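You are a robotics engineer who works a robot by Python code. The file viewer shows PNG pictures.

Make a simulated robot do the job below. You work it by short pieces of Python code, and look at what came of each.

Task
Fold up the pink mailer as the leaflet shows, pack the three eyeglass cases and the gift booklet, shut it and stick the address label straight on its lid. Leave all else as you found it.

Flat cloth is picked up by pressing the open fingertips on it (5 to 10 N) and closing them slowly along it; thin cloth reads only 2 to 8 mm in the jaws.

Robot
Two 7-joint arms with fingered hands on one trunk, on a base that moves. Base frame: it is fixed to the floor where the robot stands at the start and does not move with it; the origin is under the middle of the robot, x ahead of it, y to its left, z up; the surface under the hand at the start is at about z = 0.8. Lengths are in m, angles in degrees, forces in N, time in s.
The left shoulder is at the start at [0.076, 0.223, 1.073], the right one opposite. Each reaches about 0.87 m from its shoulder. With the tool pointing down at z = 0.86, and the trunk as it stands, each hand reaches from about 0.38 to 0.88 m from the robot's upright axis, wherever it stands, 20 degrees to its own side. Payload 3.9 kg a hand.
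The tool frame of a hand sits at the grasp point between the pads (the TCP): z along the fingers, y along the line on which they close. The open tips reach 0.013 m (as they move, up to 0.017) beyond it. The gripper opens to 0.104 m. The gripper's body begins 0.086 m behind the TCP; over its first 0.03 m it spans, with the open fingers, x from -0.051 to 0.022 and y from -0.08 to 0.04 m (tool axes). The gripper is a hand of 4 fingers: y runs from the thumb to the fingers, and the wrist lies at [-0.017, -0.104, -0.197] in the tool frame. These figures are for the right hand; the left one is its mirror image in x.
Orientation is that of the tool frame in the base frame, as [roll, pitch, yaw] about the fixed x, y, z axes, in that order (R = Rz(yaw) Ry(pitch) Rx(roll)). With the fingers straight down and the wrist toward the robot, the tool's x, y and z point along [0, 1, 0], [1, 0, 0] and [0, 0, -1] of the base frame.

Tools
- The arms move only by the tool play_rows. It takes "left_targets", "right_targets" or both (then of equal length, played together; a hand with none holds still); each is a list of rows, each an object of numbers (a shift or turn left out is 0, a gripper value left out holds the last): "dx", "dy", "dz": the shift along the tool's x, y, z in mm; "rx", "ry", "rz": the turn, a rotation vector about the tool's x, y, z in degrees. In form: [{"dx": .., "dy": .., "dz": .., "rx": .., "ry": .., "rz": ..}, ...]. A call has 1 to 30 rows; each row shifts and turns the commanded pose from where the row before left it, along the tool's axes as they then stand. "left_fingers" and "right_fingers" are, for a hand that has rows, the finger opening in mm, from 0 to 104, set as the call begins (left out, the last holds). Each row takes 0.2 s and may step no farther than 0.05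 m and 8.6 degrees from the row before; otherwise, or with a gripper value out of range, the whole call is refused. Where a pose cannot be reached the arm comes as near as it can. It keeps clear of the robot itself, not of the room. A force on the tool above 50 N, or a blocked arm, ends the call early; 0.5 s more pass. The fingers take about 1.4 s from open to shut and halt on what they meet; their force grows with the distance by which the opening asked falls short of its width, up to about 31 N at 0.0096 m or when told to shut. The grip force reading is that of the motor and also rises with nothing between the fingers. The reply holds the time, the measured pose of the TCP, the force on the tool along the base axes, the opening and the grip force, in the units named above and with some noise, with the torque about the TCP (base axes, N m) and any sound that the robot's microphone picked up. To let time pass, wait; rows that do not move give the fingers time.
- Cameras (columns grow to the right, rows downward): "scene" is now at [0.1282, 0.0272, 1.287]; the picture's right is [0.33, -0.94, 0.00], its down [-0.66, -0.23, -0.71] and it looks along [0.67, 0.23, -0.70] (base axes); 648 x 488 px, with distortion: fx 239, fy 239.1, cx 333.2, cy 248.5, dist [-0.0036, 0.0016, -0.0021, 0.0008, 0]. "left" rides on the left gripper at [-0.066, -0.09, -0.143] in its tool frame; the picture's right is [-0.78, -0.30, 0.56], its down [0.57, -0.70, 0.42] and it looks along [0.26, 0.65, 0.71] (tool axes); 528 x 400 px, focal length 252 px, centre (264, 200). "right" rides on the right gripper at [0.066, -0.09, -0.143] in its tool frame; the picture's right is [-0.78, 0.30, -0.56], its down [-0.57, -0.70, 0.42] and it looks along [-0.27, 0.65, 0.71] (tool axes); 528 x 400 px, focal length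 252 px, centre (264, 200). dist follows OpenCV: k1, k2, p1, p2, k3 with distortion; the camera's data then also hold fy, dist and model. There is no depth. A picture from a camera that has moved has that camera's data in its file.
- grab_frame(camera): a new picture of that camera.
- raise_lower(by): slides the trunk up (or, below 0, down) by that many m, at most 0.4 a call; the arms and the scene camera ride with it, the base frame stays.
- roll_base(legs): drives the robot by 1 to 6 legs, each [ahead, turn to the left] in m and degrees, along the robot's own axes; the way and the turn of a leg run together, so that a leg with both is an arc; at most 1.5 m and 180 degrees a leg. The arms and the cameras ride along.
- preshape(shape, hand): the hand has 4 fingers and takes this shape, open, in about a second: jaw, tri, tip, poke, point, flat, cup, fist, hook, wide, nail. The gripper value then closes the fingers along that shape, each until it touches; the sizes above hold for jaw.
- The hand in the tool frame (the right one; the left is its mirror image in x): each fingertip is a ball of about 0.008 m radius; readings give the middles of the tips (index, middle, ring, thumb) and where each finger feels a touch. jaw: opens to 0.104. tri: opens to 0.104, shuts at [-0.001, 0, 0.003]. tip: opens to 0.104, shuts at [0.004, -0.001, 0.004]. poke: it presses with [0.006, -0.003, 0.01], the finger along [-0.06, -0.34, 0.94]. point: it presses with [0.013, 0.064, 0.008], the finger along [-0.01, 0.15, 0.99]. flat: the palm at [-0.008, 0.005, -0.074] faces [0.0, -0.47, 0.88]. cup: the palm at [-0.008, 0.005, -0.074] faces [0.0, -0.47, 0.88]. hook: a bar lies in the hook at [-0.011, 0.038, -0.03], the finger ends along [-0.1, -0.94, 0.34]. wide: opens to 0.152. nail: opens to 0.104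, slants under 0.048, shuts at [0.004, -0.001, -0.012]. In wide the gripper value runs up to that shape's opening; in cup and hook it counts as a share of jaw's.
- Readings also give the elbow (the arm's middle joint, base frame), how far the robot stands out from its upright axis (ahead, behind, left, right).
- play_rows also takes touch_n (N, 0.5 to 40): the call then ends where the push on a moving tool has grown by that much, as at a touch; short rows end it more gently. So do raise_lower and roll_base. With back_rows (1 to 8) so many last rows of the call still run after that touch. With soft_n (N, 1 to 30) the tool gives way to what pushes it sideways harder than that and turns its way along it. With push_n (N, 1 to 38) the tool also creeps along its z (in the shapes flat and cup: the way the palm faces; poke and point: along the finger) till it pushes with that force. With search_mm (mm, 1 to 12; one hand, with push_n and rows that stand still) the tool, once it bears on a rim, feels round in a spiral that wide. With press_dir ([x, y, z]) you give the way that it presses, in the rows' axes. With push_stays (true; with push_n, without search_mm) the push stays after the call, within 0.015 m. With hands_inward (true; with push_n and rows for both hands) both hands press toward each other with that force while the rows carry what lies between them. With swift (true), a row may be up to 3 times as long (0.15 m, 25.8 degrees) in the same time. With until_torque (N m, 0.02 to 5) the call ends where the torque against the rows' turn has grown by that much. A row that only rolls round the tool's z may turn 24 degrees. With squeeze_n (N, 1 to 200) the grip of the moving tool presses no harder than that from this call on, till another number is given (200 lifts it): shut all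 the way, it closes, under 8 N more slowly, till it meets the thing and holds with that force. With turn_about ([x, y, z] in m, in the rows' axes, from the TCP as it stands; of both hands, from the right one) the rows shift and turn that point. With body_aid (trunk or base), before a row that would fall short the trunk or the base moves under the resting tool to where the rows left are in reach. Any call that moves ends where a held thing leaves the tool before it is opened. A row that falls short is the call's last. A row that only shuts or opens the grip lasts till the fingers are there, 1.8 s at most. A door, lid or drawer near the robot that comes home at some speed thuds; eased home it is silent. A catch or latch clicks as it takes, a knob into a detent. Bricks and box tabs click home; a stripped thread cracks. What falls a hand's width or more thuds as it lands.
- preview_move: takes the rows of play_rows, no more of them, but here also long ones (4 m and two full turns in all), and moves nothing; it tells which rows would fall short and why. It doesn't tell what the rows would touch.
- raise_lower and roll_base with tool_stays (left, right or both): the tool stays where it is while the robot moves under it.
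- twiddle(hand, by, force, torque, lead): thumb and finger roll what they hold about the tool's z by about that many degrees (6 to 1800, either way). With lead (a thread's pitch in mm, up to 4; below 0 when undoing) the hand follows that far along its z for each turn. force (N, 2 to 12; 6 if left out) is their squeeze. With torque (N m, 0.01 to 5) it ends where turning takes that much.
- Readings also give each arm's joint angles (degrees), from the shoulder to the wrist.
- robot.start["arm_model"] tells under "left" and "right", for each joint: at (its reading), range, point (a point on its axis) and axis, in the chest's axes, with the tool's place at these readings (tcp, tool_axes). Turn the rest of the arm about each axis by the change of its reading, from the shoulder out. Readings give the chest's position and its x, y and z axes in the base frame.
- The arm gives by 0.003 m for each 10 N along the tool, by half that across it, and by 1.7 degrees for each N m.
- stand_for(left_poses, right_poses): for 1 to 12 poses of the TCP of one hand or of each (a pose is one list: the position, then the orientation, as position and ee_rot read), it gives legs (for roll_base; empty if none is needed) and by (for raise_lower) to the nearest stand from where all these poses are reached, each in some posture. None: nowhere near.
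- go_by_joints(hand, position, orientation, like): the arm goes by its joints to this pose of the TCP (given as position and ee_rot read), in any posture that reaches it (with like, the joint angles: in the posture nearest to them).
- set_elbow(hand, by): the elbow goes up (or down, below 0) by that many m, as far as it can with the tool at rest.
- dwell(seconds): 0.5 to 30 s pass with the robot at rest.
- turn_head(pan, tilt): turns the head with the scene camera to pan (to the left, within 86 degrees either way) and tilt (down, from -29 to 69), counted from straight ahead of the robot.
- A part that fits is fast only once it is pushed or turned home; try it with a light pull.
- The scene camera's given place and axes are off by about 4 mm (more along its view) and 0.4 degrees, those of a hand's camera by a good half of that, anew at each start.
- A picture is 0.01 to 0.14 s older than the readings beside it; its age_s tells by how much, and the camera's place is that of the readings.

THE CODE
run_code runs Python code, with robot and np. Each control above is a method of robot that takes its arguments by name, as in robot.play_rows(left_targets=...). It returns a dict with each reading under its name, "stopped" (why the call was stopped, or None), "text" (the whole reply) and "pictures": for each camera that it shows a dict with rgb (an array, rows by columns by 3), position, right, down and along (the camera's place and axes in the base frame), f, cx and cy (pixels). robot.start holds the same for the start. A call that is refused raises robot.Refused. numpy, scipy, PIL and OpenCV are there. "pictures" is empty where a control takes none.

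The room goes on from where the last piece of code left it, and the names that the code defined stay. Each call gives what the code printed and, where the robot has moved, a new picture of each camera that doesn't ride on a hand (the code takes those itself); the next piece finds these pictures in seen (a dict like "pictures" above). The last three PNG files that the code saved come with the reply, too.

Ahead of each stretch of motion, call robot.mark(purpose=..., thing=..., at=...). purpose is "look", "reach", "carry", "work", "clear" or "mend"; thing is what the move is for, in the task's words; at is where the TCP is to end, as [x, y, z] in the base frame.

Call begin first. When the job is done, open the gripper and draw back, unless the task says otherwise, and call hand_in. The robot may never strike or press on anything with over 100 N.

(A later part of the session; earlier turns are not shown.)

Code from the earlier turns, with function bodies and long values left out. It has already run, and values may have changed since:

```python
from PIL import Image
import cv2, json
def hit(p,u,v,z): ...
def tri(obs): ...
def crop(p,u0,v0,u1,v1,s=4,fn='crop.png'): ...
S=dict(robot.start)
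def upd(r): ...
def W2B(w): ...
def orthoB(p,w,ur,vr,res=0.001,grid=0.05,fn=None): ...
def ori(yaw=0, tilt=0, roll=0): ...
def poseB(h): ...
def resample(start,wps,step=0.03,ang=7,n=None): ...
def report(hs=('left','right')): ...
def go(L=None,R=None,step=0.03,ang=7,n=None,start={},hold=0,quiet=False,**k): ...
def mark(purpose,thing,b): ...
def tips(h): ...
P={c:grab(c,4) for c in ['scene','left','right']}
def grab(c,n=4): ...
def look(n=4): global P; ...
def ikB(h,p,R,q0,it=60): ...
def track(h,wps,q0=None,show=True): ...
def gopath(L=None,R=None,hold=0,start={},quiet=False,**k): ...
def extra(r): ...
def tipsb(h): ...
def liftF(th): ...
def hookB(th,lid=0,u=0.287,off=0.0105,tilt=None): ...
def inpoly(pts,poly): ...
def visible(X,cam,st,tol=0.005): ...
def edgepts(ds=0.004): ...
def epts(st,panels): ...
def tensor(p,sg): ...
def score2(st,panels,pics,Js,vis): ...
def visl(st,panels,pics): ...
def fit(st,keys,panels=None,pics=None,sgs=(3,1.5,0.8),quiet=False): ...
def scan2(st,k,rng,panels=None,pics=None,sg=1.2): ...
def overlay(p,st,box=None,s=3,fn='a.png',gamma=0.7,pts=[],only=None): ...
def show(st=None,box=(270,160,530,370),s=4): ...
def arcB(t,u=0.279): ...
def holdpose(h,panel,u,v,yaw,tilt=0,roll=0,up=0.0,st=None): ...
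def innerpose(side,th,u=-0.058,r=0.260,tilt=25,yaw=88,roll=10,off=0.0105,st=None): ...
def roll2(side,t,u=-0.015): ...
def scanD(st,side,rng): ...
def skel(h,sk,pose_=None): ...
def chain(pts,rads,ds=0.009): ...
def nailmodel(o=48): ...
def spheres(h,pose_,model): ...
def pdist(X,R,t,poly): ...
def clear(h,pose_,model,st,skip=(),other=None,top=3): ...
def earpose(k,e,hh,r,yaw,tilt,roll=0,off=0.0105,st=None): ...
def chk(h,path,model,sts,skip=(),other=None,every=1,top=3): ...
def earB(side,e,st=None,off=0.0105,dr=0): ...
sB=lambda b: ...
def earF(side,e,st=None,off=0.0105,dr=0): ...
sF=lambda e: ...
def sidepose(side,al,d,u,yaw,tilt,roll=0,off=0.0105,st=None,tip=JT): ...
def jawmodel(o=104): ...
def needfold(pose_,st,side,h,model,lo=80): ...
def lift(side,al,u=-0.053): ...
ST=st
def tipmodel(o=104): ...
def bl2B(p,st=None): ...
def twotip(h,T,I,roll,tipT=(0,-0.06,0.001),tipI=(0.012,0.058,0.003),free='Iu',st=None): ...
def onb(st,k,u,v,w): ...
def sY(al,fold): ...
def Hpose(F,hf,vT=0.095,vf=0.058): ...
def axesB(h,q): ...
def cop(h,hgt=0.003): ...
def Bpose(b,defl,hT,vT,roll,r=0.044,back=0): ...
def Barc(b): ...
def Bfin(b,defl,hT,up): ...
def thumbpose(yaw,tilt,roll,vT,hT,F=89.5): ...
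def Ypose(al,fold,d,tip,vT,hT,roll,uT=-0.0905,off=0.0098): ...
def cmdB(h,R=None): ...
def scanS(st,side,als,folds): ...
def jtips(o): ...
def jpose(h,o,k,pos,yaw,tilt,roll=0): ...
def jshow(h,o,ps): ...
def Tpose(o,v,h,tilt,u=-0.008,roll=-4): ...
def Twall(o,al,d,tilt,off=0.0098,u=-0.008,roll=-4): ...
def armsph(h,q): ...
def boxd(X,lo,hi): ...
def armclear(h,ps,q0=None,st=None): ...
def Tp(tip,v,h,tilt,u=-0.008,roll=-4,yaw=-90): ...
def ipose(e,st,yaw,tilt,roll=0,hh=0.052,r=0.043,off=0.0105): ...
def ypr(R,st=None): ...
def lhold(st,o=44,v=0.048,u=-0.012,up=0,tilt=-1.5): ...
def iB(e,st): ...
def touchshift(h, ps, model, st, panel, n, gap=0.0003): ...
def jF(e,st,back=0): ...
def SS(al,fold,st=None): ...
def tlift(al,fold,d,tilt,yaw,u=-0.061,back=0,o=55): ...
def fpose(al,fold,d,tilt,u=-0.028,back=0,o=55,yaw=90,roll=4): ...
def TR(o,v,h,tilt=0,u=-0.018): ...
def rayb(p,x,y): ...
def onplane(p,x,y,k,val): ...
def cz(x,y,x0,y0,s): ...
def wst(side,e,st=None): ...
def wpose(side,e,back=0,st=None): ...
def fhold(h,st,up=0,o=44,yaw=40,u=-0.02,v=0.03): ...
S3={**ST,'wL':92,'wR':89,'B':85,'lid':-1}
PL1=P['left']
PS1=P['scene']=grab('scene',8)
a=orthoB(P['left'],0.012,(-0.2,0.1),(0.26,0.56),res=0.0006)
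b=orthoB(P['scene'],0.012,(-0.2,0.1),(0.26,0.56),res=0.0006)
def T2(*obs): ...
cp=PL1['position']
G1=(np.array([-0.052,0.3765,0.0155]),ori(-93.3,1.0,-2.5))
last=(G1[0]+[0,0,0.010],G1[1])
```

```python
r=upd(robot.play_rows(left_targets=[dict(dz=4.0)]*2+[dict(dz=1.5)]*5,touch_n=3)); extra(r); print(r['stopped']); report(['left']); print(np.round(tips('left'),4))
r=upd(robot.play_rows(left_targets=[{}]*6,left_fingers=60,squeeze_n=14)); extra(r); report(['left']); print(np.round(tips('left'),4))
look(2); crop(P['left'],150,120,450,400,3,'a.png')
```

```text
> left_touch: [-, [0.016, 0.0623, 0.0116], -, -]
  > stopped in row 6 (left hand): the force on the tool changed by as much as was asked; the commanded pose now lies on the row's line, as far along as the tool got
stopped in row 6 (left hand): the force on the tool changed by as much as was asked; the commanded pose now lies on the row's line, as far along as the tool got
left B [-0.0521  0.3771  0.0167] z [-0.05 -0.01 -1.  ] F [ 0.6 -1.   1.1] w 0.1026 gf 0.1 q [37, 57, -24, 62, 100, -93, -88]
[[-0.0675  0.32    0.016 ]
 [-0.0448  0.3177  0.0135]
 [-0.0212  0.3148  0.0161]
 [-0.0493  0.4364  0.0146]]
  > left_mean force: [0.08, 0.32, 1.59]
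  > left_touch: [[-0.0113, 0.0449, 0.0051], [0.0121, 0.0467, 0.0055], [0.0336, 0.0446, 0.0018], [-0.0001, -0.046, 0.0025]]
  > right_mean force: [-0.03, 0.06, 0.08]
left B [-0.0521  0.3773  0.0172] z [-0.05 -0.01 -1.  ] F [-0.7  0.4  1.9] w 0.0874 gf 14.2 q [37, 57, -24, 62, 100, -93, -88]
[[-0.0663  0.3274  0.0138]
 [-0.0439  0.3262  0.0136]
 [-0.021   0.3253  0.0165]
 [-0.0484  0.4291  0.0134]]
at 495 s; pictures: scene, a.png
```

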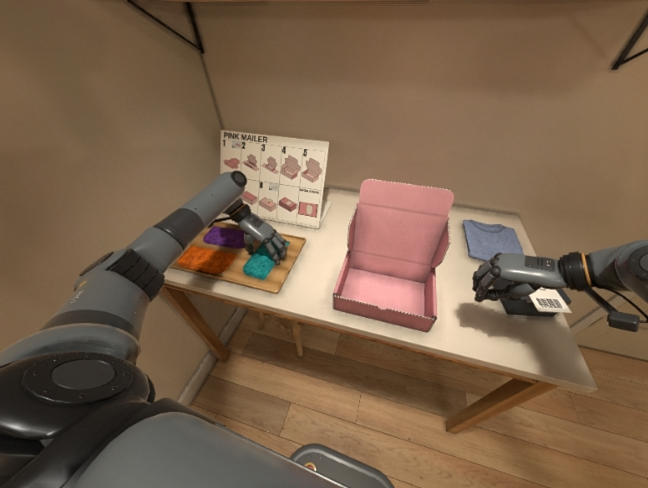

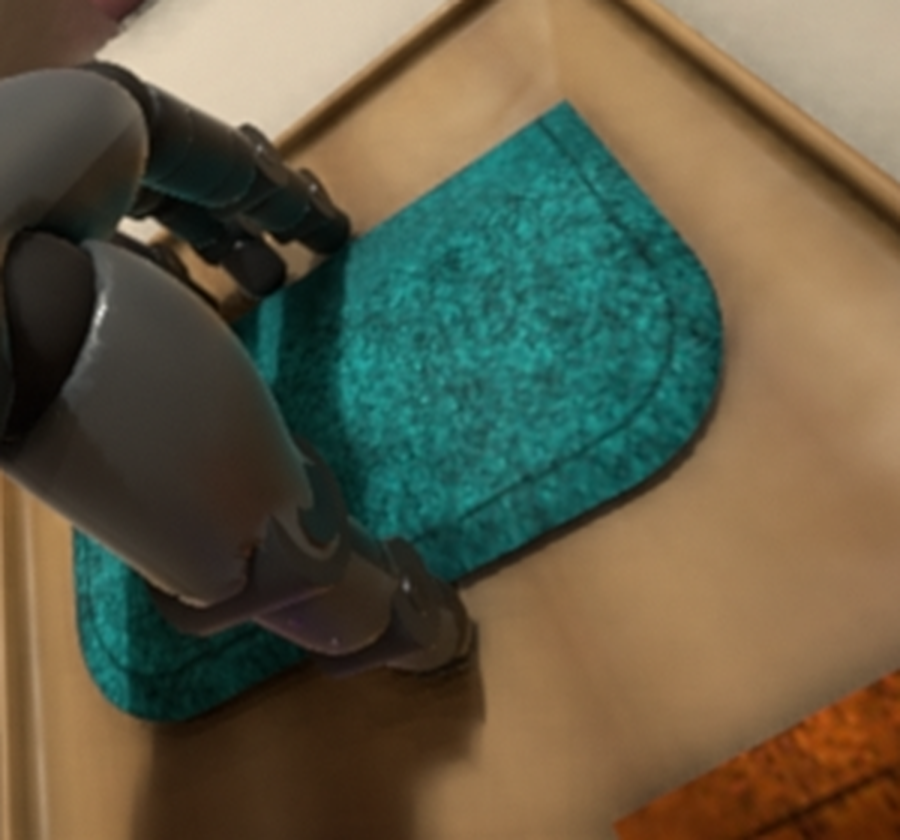

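```python
S3=fit(S3,['x','y','yaw','B','F','lid'],['floor','F','B','lid','tuck','wL','wR','sL','sR']); S3['wL']=scan2(S3,'wL',np.arange(78,104,1.)); S3['wR']=scan2(S3,'wR',np.arange(78,104,1.)); ST.update(S3)
def slab(hx,hy,z,r=0.006):
    xs=np.linspace(-hx+r,hx-r,13); ys=np.linspace(-hy+r,hy-r,7)
    return [(x,y,z,r) for x in xs for y in (ys[0],ys[-1])]+[(x,y,z,r) for y in ys for x in (xs[0],xs[-1])]
CASE={**jawmodel(90),'case':slab(0.0875,0.045,0.005)}
def inbox(yaw,u,v,h,tilt=1.0,roll=-2.5): return bl2B((u,v,h)),ori(ST['yaw']+yaw,tilt,roll)
def carry_in(h_end):
    return [inbox(-88,-0.082,0.20,0.112),inbox(-82,-0.088,0.10,0.114),inbox(-62,-0.07,0.03,0.114),inbox(-35,-0.042,0.003,0.114),inbox(-10,-0.014,0,0.112),inbox(0,-0.001,0,0.098),inbox(0,-0.001,0,h_end)]
g=poseB('left'); g=(g[0],G1[1])
lift0=[(g[0]+[0,0,z],g[1]) for z in (0.008,0.018,0.032)]
W=[(g[0]+[-0.03,-0.04,0.075],g[1])]+carry_in(0.028)
pp=resample(lift0[-1],W,0.03,7); print(len(pp))
print([clear('left',p,CASE,ST,top=1)[0] for p in pp])
q=track('left',W)
```

```text
{'x': -0.0973, 'y': -0.0054, 'yaw': -0.4, 'B': 83.3, 'F': 86.6, 'lid': 1.6} score 814.5
wL [(88.0, 54.3), (99.0, 46.4)]
wR [(87.0, 37.0)]
26
[('case-table', 53), ('case-table', 72), ('case-table', 79), ('case-table', 83), ('case-table', 86), ('mtip-bL', 71), ('mtip-sL', 50), ('mtip-sL', 34), ('mtip-sL', 24), ('case-bL', 23), ('case-sL', 23), ('case-bL', 23), ('case-bL', 22), ('case-bL', 23), ('case-bL', 25), ('case-bL', 26), ('case-F', 26), ('case-F', 27), ('ttip-F', 26), ('ttip-F', 26), ('ttip-F', 27), ('ttip-F', 29), ('ttip-F', 27), ('ttip-F', 24), ('ttip-F', 19), ('case-floor', 10)]
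[-0.082  0.337  0.092] [34, 71, -26, 84, 113, -88, -74] marg 26 err 0.0 0.0 elbow [-0.4   0.47  0.3 ] wrist [-0.05  0.44  0.29]
[-0.178  0.195  0.112] [19, 77, -19, 123, 109, -70, -45] marg 20 err 0.0 0.0 elbow [-0.45  0.49  0.3 ] wrist [-0.16  0.3   0.31]
[-0.185  0.095  0.114] [30, 69, -32, 130, 92, -64, -21] marg 13 err 0.0 0.0 elbow [-0.41  0.47  0.28] wrist [-0.17  0.21  0.31]
[-0.167  0.025  0.114] [38, 60, -45, 132, 64, -62, 14] marg 12 err 0.0 0.0 elbow [-0.37  0.43  0.25] wrist [-0.19  0.13  0.31]
[-0.139 -0.002  0.114] [43, 52, -54, 130, 40, -71, 49] marg 14 err 0.0 0.0 elbow [-0.35  0.4   0.24] wrist [-0.21  0.08  0.31]
[-0.111 -0.005  0.112] [52, 48, -64, 125, 31, -82, 78] marg 19 err 0.0 0.0 elbow [-0.31  0.37  0.26] wrist [-0.21  0.04  0.31]
[-0.098 -0.005  0.098] [58, 47, -71, 121, 31, -84, 91] marg 23 err 0.0 0.0 elbow [-0.3   0.36  0.28] wrist [-0.21  0.02  0.29]
[-0.098 -0.005  0.028] [52, 44, -75, 115, 22, -79, 91] marg 29 err 0.0 0.0 elbow [-0.31  0.35  0.24] wrist [-0.21  0.02  0.22]
at 495 s; pictures: none, as the robot has not moved
```

```python
mark('carry','teal eyeglass case into the mailer',W[-1][0])
r=gopath(L=lift0+pp,start={'left':g}); last=pp[-1]
print(np.round(tipsb('left'),4))
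look(2); show(ST,box=(270,130,530,340))
```

```text
> left_touch: [[-0.0109, 0.0452, 0.005], [0.0116, 0.0443, 0.0044], [0.0344, 0.0447, 0.0029], [-0.0006, -0.0461, 0.003]]
left B [-0.0989 -0.0029  0.0277] z [ 0.02 -0.04 -1.  ] F [0.3 0.2 0. ] w 0.0862 gf 14.2 q [34, 32, -58, 112, 10, -85, 74]
[[ 0.0489 -0.009   0.0243]
 [ 0.0489  0.0134  0.0241]
 [ 0.0485  0.0364  0.0271]
 [-0.0536  0.0033  0.0239]]
at 502 s; pictures: scene, a.png, b.png, c.png
```

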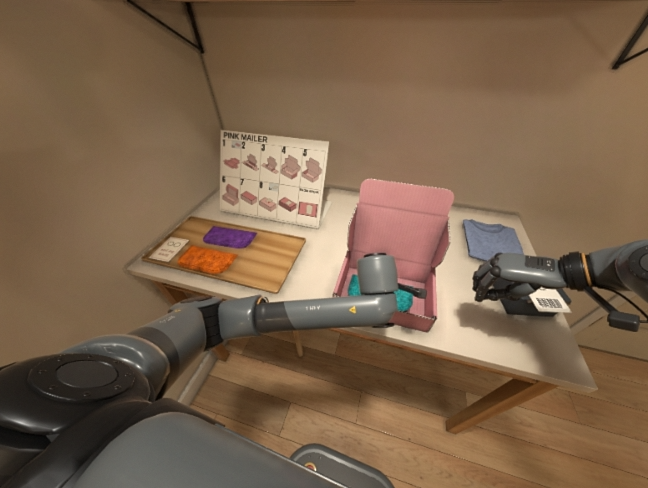

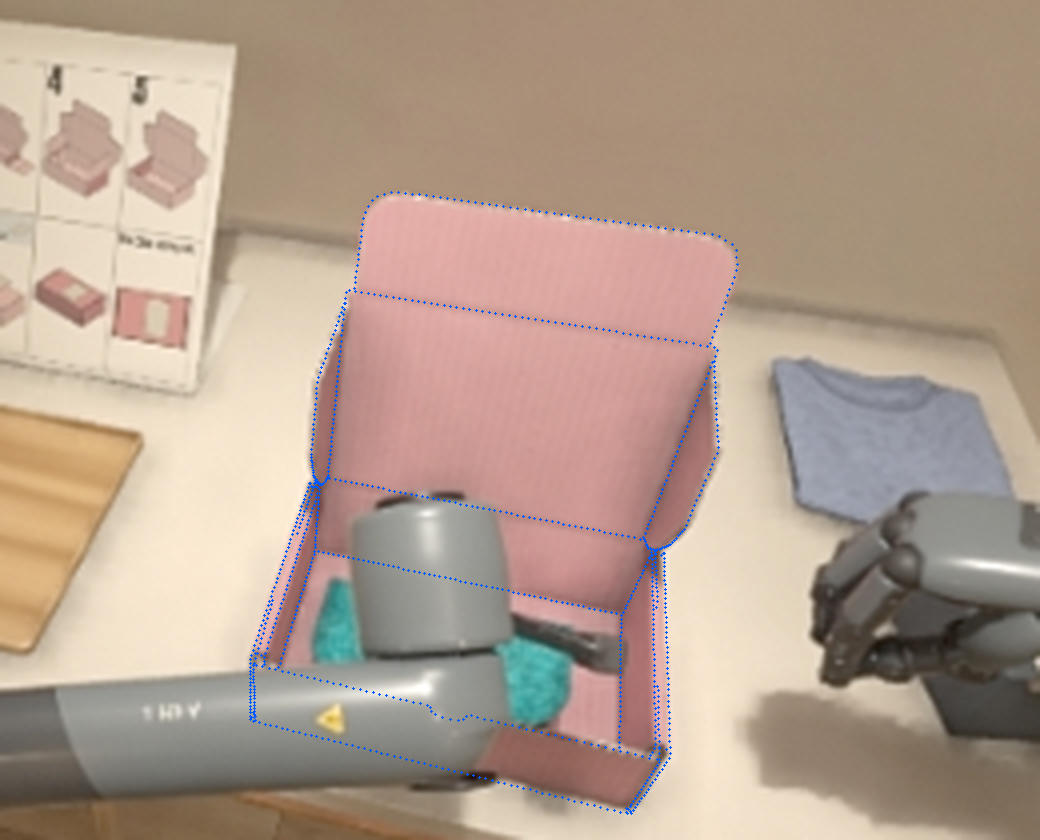

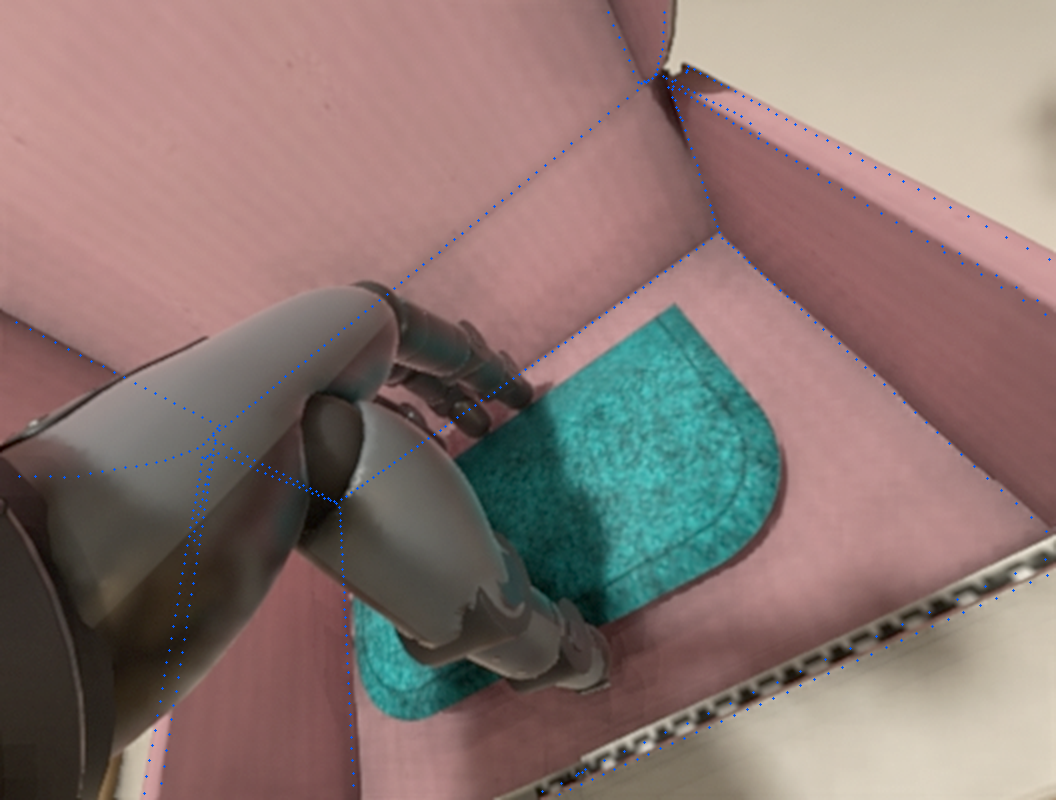

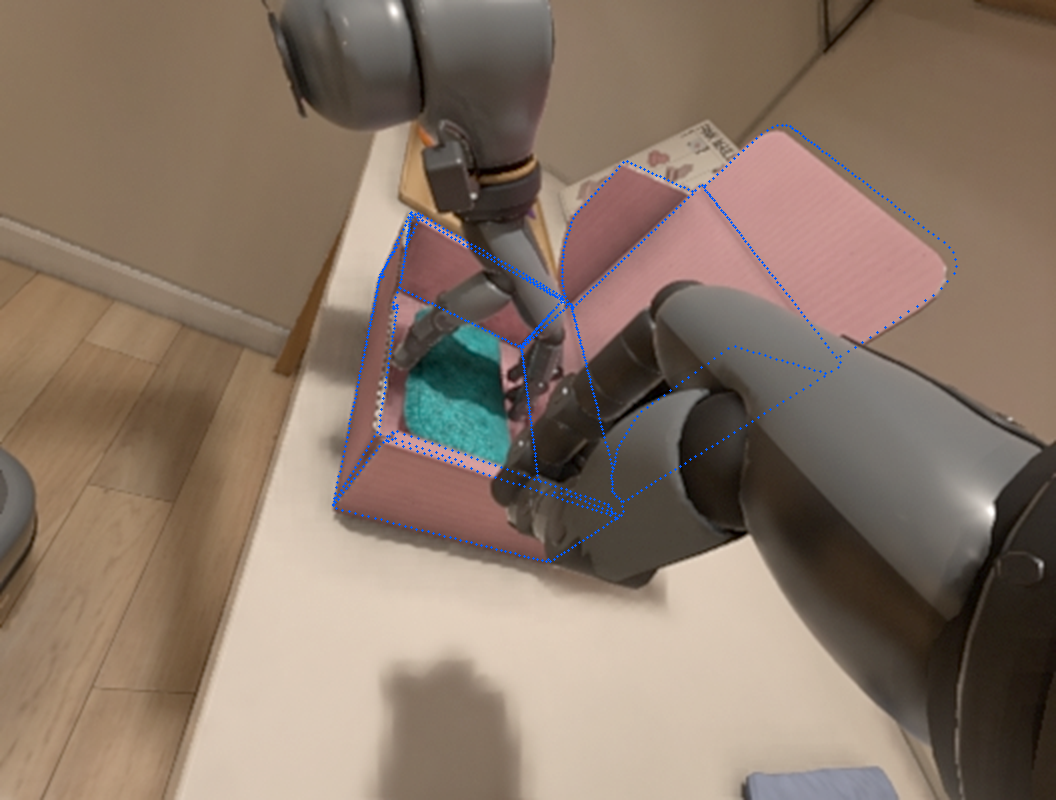

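```python
PS2=grab('scene',10)
orthoB(PS2,0.010,(-0.2,0.09),(0.42,0.80),res=0.0004,fn='a.png')
im=orthoB(PS2,0.010,(-0.2,0.09),(0.42,0.80),res=0.0005,grid=0).astype(float)
hsv=cv2.cvtColor(im.astype(np.uint8),cv2.COLOR_RGB2HSV).astype(int)
def rect(mask):
    n,lab,stt,_=cv2.connectedComponentsWithStats(mask.astype(np.uint8)); k=1+np.argmax(stt[1:,4]); rr,cc=np.nonzero(lab==k)
    pts=np.c_[0.09-rr*0.0005,0.80-cc*0.0005].astype(np.float32); (cx,cy),(w,h),a=cv2.minAreaRect(pts*1000); print(round(cx/1000,4),round(cy/1000,4),round(w,1),round(h,1),round(a,1))
rect(im[...,2]>im[...,1]*1.05); rect((im[...,0]>im[...,1]*1.9)&(im[...,0]>100)&(im[...,2]<im[...,1])); rect((hsv[...,1]<85)&(hsv[...,2]>150)&(np.arange(im.shape[0])[:,None]>270)&(np.arange(im.shape[0])[:,None]<515)&(np.arange(im.shape[1])[None]>95))
for yw in (0,-25,-45):
    print(yw); track('left',[inbox(0,0,0,0.11),inbox(yw*0.6,-0.05,0.03,0.11),inbox(yw,-0.07,0.09,0.11),inbox(yw,-0.068,0.15,0.11),inbox(yw,-0.03,0.22,0.11),inbox(yw*0.5,0.03,0.35,0.11)])
```

```text
0.0006 0.5469 91.2 177.1 2.9
-0.115 0.5573 175.5 92.0 90.0
-0.1041 0.7049 102.8 72.4 2.5
0
[-0.097 -0.005  0.11 ] [49, 41, -60, 120, 26, -91, 82] marg 23 err 0.0 0.0 elbow [-0.31  0.35  0.23] wrist [-0.2   0.02  0.3 ]
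[-0.147  0.025  0.11 ] [51, 53, -66, 133, 28, -90, 90] marg 10 err 0.0 0.0 elbow [-0.33  0.39  0.26] wrist [-0.25  0.05  0.3 ]
[-0.167  0.085  0.11 ] [40, 65, -59, 141, 27, -86, 87] marg 3 err 0.009 1.1 elbow [-0.38  0.44  0.27] wrist [-0.27  0.11  0.3 ]
[-0.164  0.145  0.11 ] [23, 72, -43, 141, 29, -80, 78] marg 3 err 0.028 3.6 elbow [-0.44  0.48  0.27] wrist [-0.26  0.18  0.29]
[-0.126  0.215  0.11 ] [14, 81, -31, 138, 38, -66, 70] marg 5 err 0.0 0.0 elbow [-0.47  0.5   0.31] wrist [-0.23  0.24  0.3 ]
[-0.065  0.344  0.11 ] [8, 91, -22, 121, 56, -48, 51] marg 23 err 0.0 0.0 elbow [-0.49  0.51  0.35] wrist [-0.17  0.37  0.3 ]
-25
[-0.097 -0.005  0.11 ] [49, 41, -60, 120, 26, -91, 82] marg 23 err 0.0 0.0 elbow [-0.31  0.35  0.23] wrist [-0.2   0.02  0.3 ]
[-0.147  0.025  0.11 ] [45, 56, -61, 134, 30, -79, 73] marg 9 err 0.0 0.0 elbow [-0.35  0.41  0.26] wrist [-0.24  0.08  0.3 ]
[-0.167  0.085  0.11 ] [32, 71, -49, 141, 37, -66, 59] marg 3 err 0.007 0.8 elbow [-0.41  0.47  0.28] wrist [-0.25  0.16  0.3 ]
[-0.164  0.145  0.11 ] [18, 80, -35, 141, 44, -58, 51] marg 3 err 0.017 2.0 elbow [-0.46  0.5   0.31] wrist [-0.24  0.22  0.3 ]
[-0.126  0.215  0.11 ] [11, 87, -25, 135, 58, -48, 38] marg 9 err 0.0 0.0 elbow [-0.48  0.51  0.34] wrist [-0.21  0.28  0.3 ]
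[-0.065  0.344  0.11 ] [8, 91, -20, 118, 69, -43, 31] marg 26 err 0.0 0.0 elbow [-0.49  0.51  0.36] wrist [-0.16  0.39  0.3 ]
-45
[-0.097 -0.005  0.11 ] [49, 41, -60, 120, 26, -91, 82] marg 23 err 0.0 0.0 elbow [-0.31  0.35  0.23] wrist [-0.2   0.02  0.3 ]
[-0.147  0.025  0.11 ] [43, 59, -57, 134, 36, -71, 60] marg 9 err 0.0 0.0 elbow [-0.36  0.42  0.26] wrist [-0.23  0.1   0.3 ]
[-0.167  0.085  0.11 ] [34, 75, -47, 139, 55, -54, 33] marg 4 err 0.0 0.0 elbow [-0.41  0.48  0.3 ] wrist [-0.22  0.18  0.3 ]
[-0.164  0.145  0.11 ] [22, 85, -35, 139, 66, -47, 23] marg 4 err 0.0 0.0 elbow [-0.46  0.5   0.33] wrist [-0.22  0.24  0.3 ]
[-0.126  0.215  0.11 ] [17, 89, -27, 129, 83, -44, 5] marg 14 err 0.0 0.0 elbow [-0.47  0.5   0.35] wrist [-0.18  0.31  0.3 ]
[-0.065  0.344  0.11 ] [11, 92, -21, 115, 82, -42, 12] marg 29 err 0.0 0.0 elbow [-0.49  0.51  0.36] wrist [-0.15  0.41  0.3 ]
at 502 s; pictures: a.png
```

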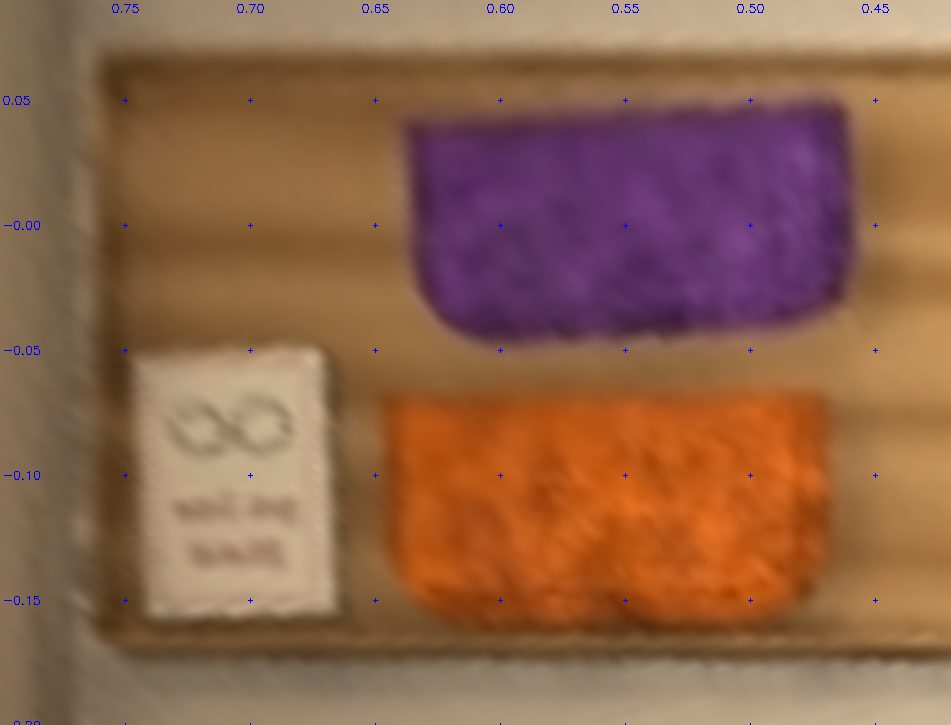

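```python
q=(last[0]+[0,0,-0.012],last[1])
r=go(L=[q],start={'left':last},n=2,quiet=True); last=q; print(r['stopped'],poseB('left')[0],S['left_force'])
r=upd(robot.play_rows(left_targets=[{}],left_fingers=100)); extra(r); report(['left'])
def way_out(): return [inbox(0,-0.001,0,0.095),inbox(-18,-0.025,0.008,0.112),inbox(-45,-0.058,0.045,0.112),inbox(-62,-0.07,0.11,0.112),inbox(-60,-0.055,0.19,0.11)]
G2=(np.array([-0.0025,0.547,0.0172]),ori(2.9,1.0,-2.5))
W=way_out()+[(np.array([-0.08,0.34,0.10]),ori(-35,1,-2.5)),(G2[0]+[-0.012,-0.04,0.07],ori(-3,1,-2.5)),(G2[0]+[0,0,0.045],G2[1])]
pp=resample(last,W,0.035,7.5); J100=jawmodel(100)
cl=[clear('left',p,J100,ST,top=1)[0] for p in pp]; print(len(pp),cl)
q=np.array(S['left_joint angles'])
for ps in W:
    c_,q=armclear('left',ps,q,ST); q2,ep,er,_=ikB('left',*ps,q); print(np.round(q).astype(int).tolist(),round(ep,4),c_[:2])
```

```text
None [-0.0991675  -0.00369003  0.0161    ] [0.3, 0.0, -0.6]
  > left_mean force: [0.16, 0.01, 0.1]
  > right_mean force: [-0.05, -0.04, 0.12]
left B [-0.0991 -0.0035  0.0162] z [ 0.02 -0.04 -1.  ] F [-0.2  0.3 -0.5] w 0.094 gf 0.1 q [33, 32, -58, 111, 9, -84, 75]
25 [('ttip-F', 14), ('ttip-F', 19), ('ttip-F', 20), ('ttip-F', 21), ('ttip-F', 25), ('ttip-F', 25), ('ttip-F', 26), ('ttip-F', 27), ('ttip-F', 28), ('ttip-F', 30), ('itip-F', 38), ('ring-wL', 23), ('itip-sL', 23), ('itip-bL', 38), ('itip-bL', 65), ('mtip-table', 93), ('mtip-table', 91), ('mtip-table', 89), ('mtip-table', 87), ('mtip-table', 84), ('mtip-table', 82), ('mtip-table', 80), ('mtip-table', 77), ('mtip-table', 68), ('mtip-table', 51)]
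[46, 40, -60, 119, 23, -90, 81] 0.0 [('wL', 136), ('F', 147)]
[49, 52, -61, 128, 33, -77, 70] 0.0 [('wL', 138), ('tuck', 166)]
[43, 67, -55, 135, 52, -58, 39] 0.0 [('wL', 127), ('tuck', 164)]
[37, 81, -45, 135, 80, -48, 4] 0.0 [('wL', 144), ('tuck', 177)]
[26, 90, -33, 130, 95, -45, -12] 0.0 [('wL', 196), ('tray', 226)]
[13, 94, -23, 113, 98, -41, -9] 0.0 [('tray', 217), ('leaflet', 229)]
[18, 85, -26, 88, 84, -43, 8] 0.0 [('leaflet', 203), ('tray', 204)]
[20, 79, -26, 78, 80, -44, 8] 0.0 [('tray', 180), ('leaflet', 197)]
at 508 s; pictures: scene
```

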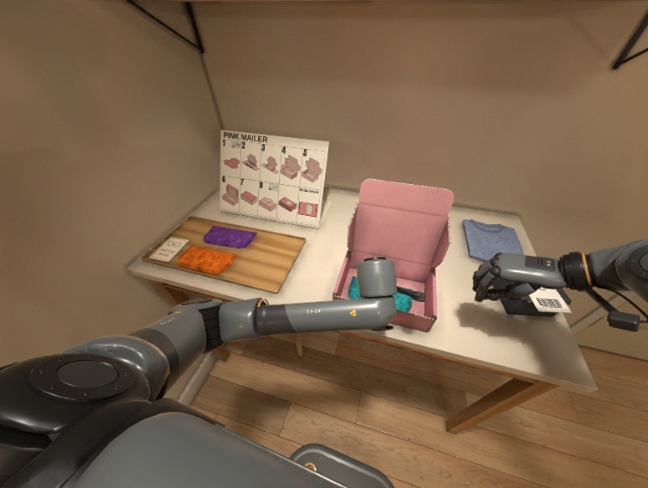

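```python
mark('reach','purple eyeglass case',G2[0])
r=gopath(L=pp,start={'left':last}); last=pp[-1]
look(4); PL2=P['left']
Image.fromarray(P['left']['rgb']).resize((1056,800),Image.LANCZOS).save('b.png'); orthoB(P['left'],0.0105,(-0.2,0.09),(0.42,0.80),res=0.0004,fn='a.png'); overlay(P['right'],ST,None,2,'c.png'); print(np.round(tips('left'),4))
```

```text
left B [-0.0021  0.5478  0.0632] z [ 0.02 -0.04 -1.  ] F [-0.1  0.7 -0.1] w 0.094 gf 0.2 q [17, 72, -16, 78, 73, -49, 6]
[[ 0.0539  0.5386  0.0602]
 [ 0.056   0.5621  0.059 ]
 [ 0.0538  0.5863  0.0624]
 [-0.061   0.5445  0.0613]]
at 520 s; pictures: scene, b.png, a.png, c.png
```

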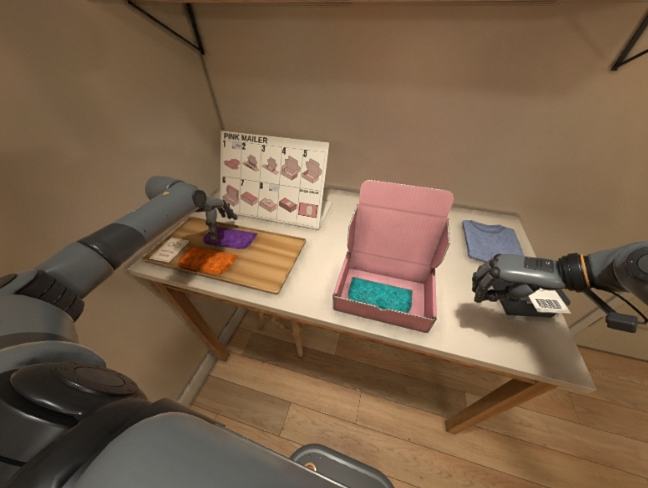

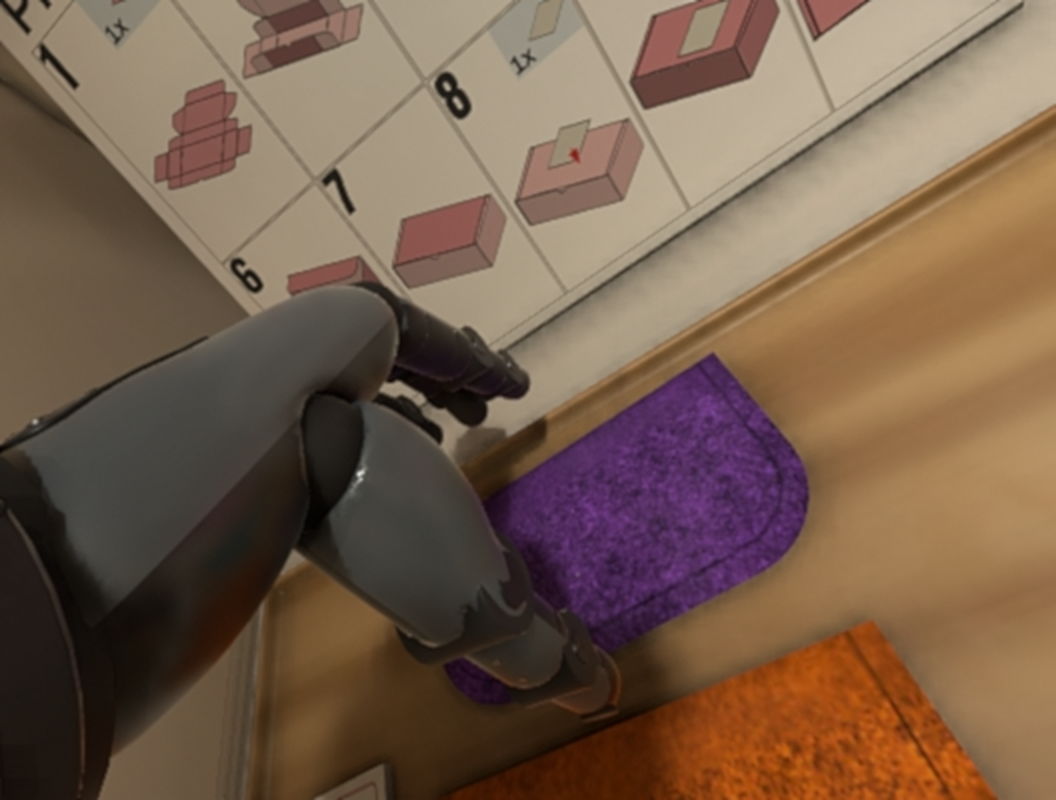

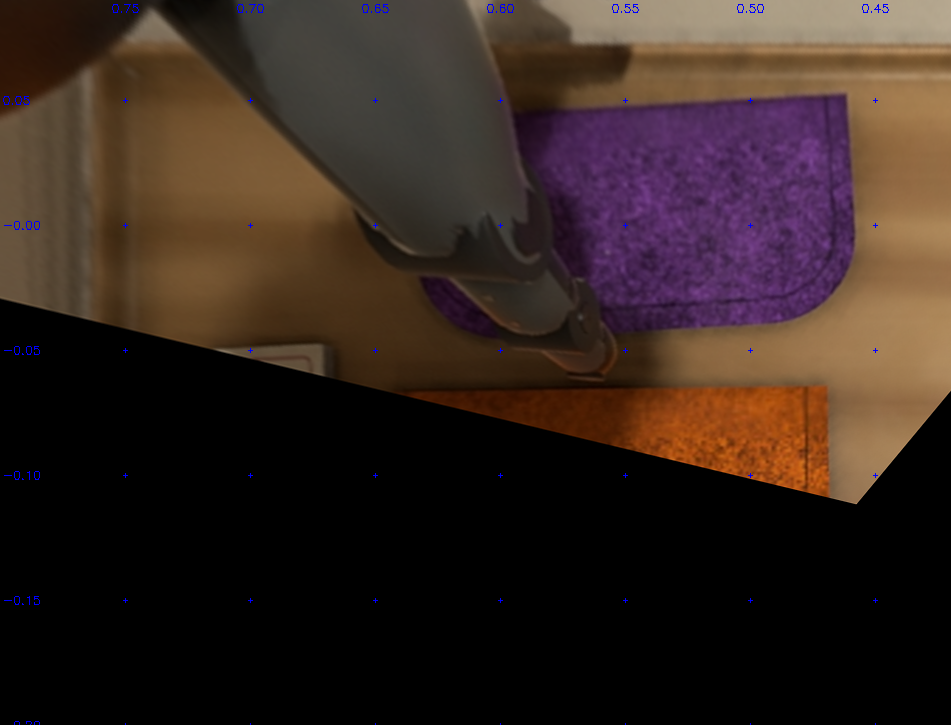

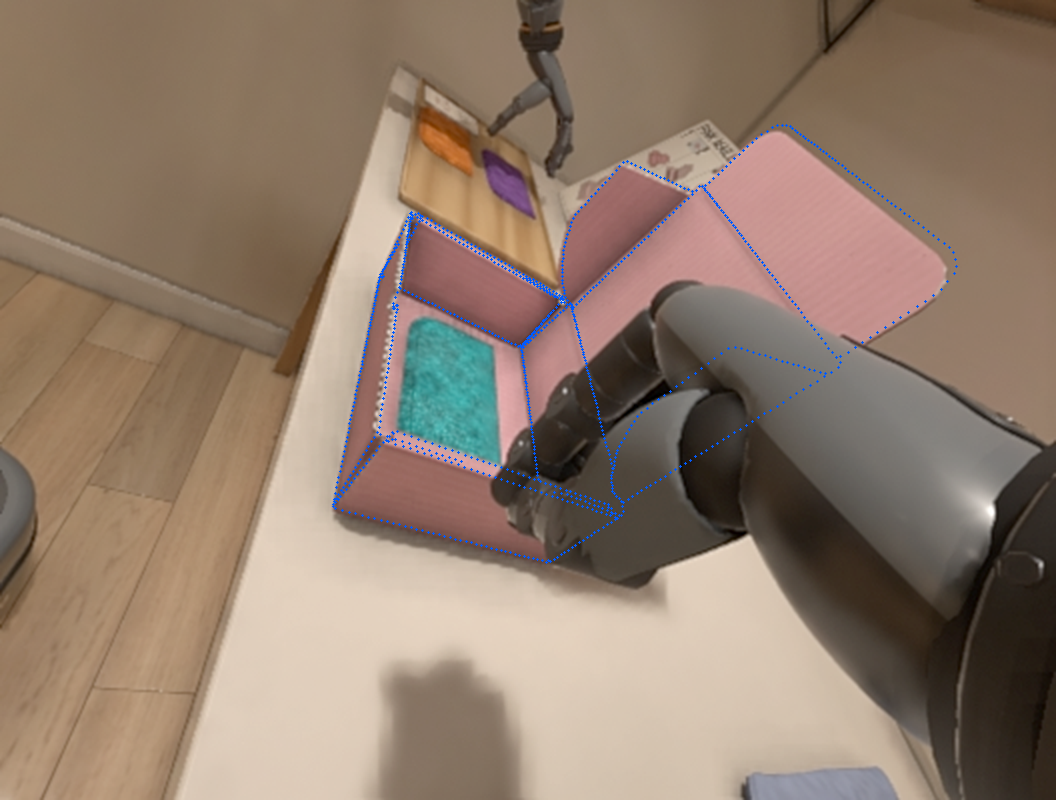

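```python
G2=(np.array([0.0012,0.548,0.0172]),ori(3.1,1.0,-2.5))
r=go(L=[(G2[0]+[0,0,0.03],G2[1]),(G2[0]+[0,0,0.011],G2[1])],start={'left':last},left_fingers=96,step=0.02,quiet=True); print(np.round(tips('left'),4))
r=upd(robot.play_rows(left_targets=[dict(dz=3.5)]*2+[dict(dz=1.5)]*4,touch_n=3)); extra(r); report(['left']); print(np.round(tips('left'),4))
if poseB('left')[0][2]<0.0195:
    r=upd(robot.play_rows(left_targets=[{}]*4,left_fingers=60,squeeze_n=14)); extra(r); report(['left']); print(np.round(tips('left'),4))
look(2); crop(P['left'],150,120,450,400,3,'a.png')
```

```text
[[ 0.0549  0.5396  0.0246]
 [ 0.0568  0.5618  0.025 ]
 [ 0.0546  0.5861  0.0271]
 [-0.0554  0.5462  0.0259]]
  > left_touch: [-, [0.0162, 0.0581, 0.0132], -, [0.0, -0.0573, 0.0107]]
  > stopped in row 6 (left hand): the force on the tool changed by as much as was asked; the commanded pose now lies on the row's line, as far along as the tool got
left B [0.0016 0.5476 0.0179] z [ 0.02 -0.04 -1.  ] F [-0.  -0.6  0.7] w 0.0955 gf 0.0 q [18, 68, -18, 74, 70, -46, 4]
[[ 0.0559  0.5385  0.0144]
 [ 0.0578  0.5607  0.015 ]
 [ 0.0555  0.5849  0.0172]
 [-0.0545  0.5448  0.0148]]
  > left_mean force: [-0.32, -0.3, 2.08]
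  > left_touch: [[-0.0112, 0.0445, 0.0049], [0.0125, 0.047, 0.0076], [0.0337, 0.0439, 0.0028], [0.0003, -0.047, 0.0034]]
  > right_mean force: [0.11, -0.13, -0.19]
left B [-0.0008  0.5482  0.0185] z [ 0.02 -0.04 -1.  ] F [-1.6 -0.   2.8] w 0.0904 gf 14.1 q [18, 68, -18, 73, 71, -46, 4]
[[ 0.0505  0.5405  0.0153]
 [ 0.0481  0.5616  0.0145]
 [ 0.0475  0.5846  0.017 ]
 [-0.0532  0.5455  0.0148]]
at 526 s; pictures: scene, a.png
```

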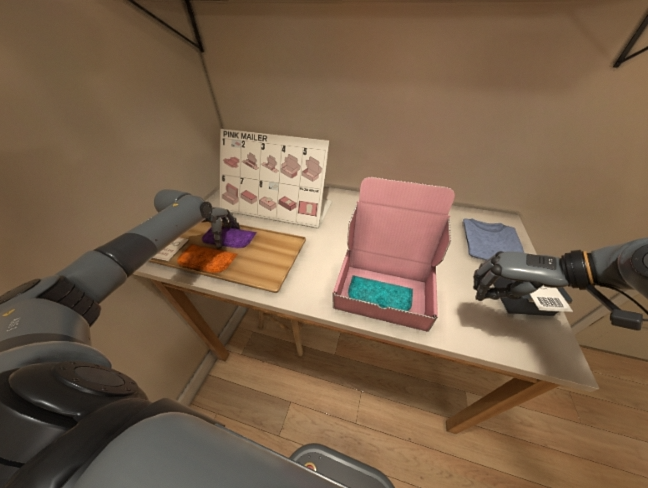

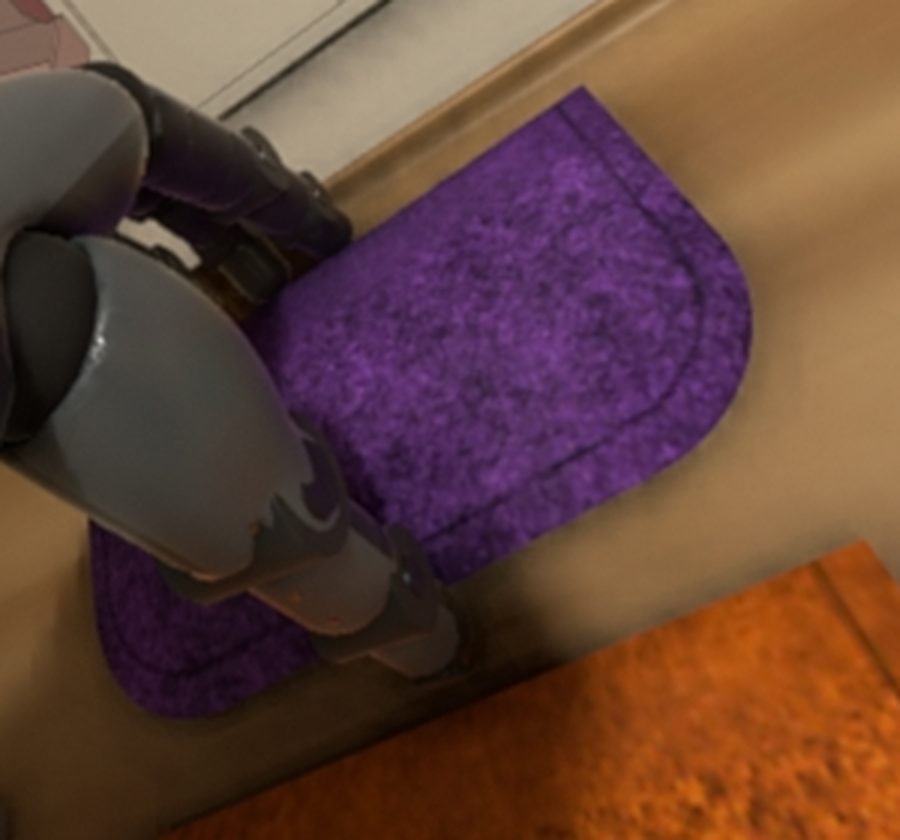

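```python
def carry(g,mid,h_end,yaw_pass=-76):
    lift0=[(g[0]+[0,0,z],g[1]) for z in (0.008,0.018,0.032)]
    W=mid+[inbox(yaw_pass,-0.08,0.20,0.112),inbox(yaw_pass,-0.09,0.10,0.114),inbox(-60,-0.07,0.03,0.114),inbox(-35,-0.042,0.003,0.114),inbox(-10,-0.014,0,0.112),inbox(0,0.0,0,0.098),inbox(0,0.0,0,h_end)]
    pp=resample(lift0[-1],W,0.035,7.5); cl=[clear('left',p,CASE,ST,top=1)[0] for p in pp[:-1]]; print(len(pp),min(cl,key=lambda c:c[1]))
    q=np.array(S['left_joint angles']); e=0
    for ps in W: q,ep,er,_=ikB('left',*ps,q); e=max(e,ep)
    print('ik err',round(e,4)); return lift0+pp,min(c[1] for c in cl),e
g=(poseB('left')[0],G2[1])
pp,mc,e=carry(g,[(g[0]+[-0.035,-0.06,0.07],ori(-12,1,-2.5)),(np.array([-0.11,0.34,0.105]),ori(-48,1,-2.5))],0.040)
if mc>12 and e<0.002:
    mark('carry','purple eyeglass case into the mailer',pp[-1][0])
    r=gopath(L=pp,start={'left':g}); last=pp[-1]
    if not r['stopped']:
        r=upd(robot.play_rows(left_targets=[dict(dz=2.5)]*8,touch_n=1.5)); extra(r); report(['left'])
look(2); show(ST,box=(270,130,530,340))
```

```text
27 ('case-bL', 22)
ik err 0.0
  > left_touch: [[-0.0111, 0.0447, 0.004], [0.0112, 0.0437, 0.0042], [0.0338, 0.0436, 0.0032], [-0.0004, -0.0469, 0.0017]]
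left B [-0.0973 -0.0057  0.0368] z [ 0.02 -0.05 -1.  ] F [-0.3  0.2  0. ] w 0.0886 gf 13.8 q [36, 32, -57, 113, 12, -87, 74]
  > left_touch: [[-0.0109, 0.0434, 0.0037], [0.0108, 0.0441, 0.004], [0.0334, 0.044, 0.0022], [0.0007, -0.0475, 0.0043]]
  > stopped in row 8 (left hand): the force on the tool changed by as much as was asked; the commanded pose now lies on the row's line, as far along as the tool got
left B [-0.0955 -0.0064  0.0243] z [ 0.01 -0.05 -1.  ] F [ 0.3 -0.7  1.3] w 0.0903 gf 13.6 q [35, 32, -58, 111, 11, -85, 74]
at 534 s; pictures: scene, a.png, b.png, c.png
```

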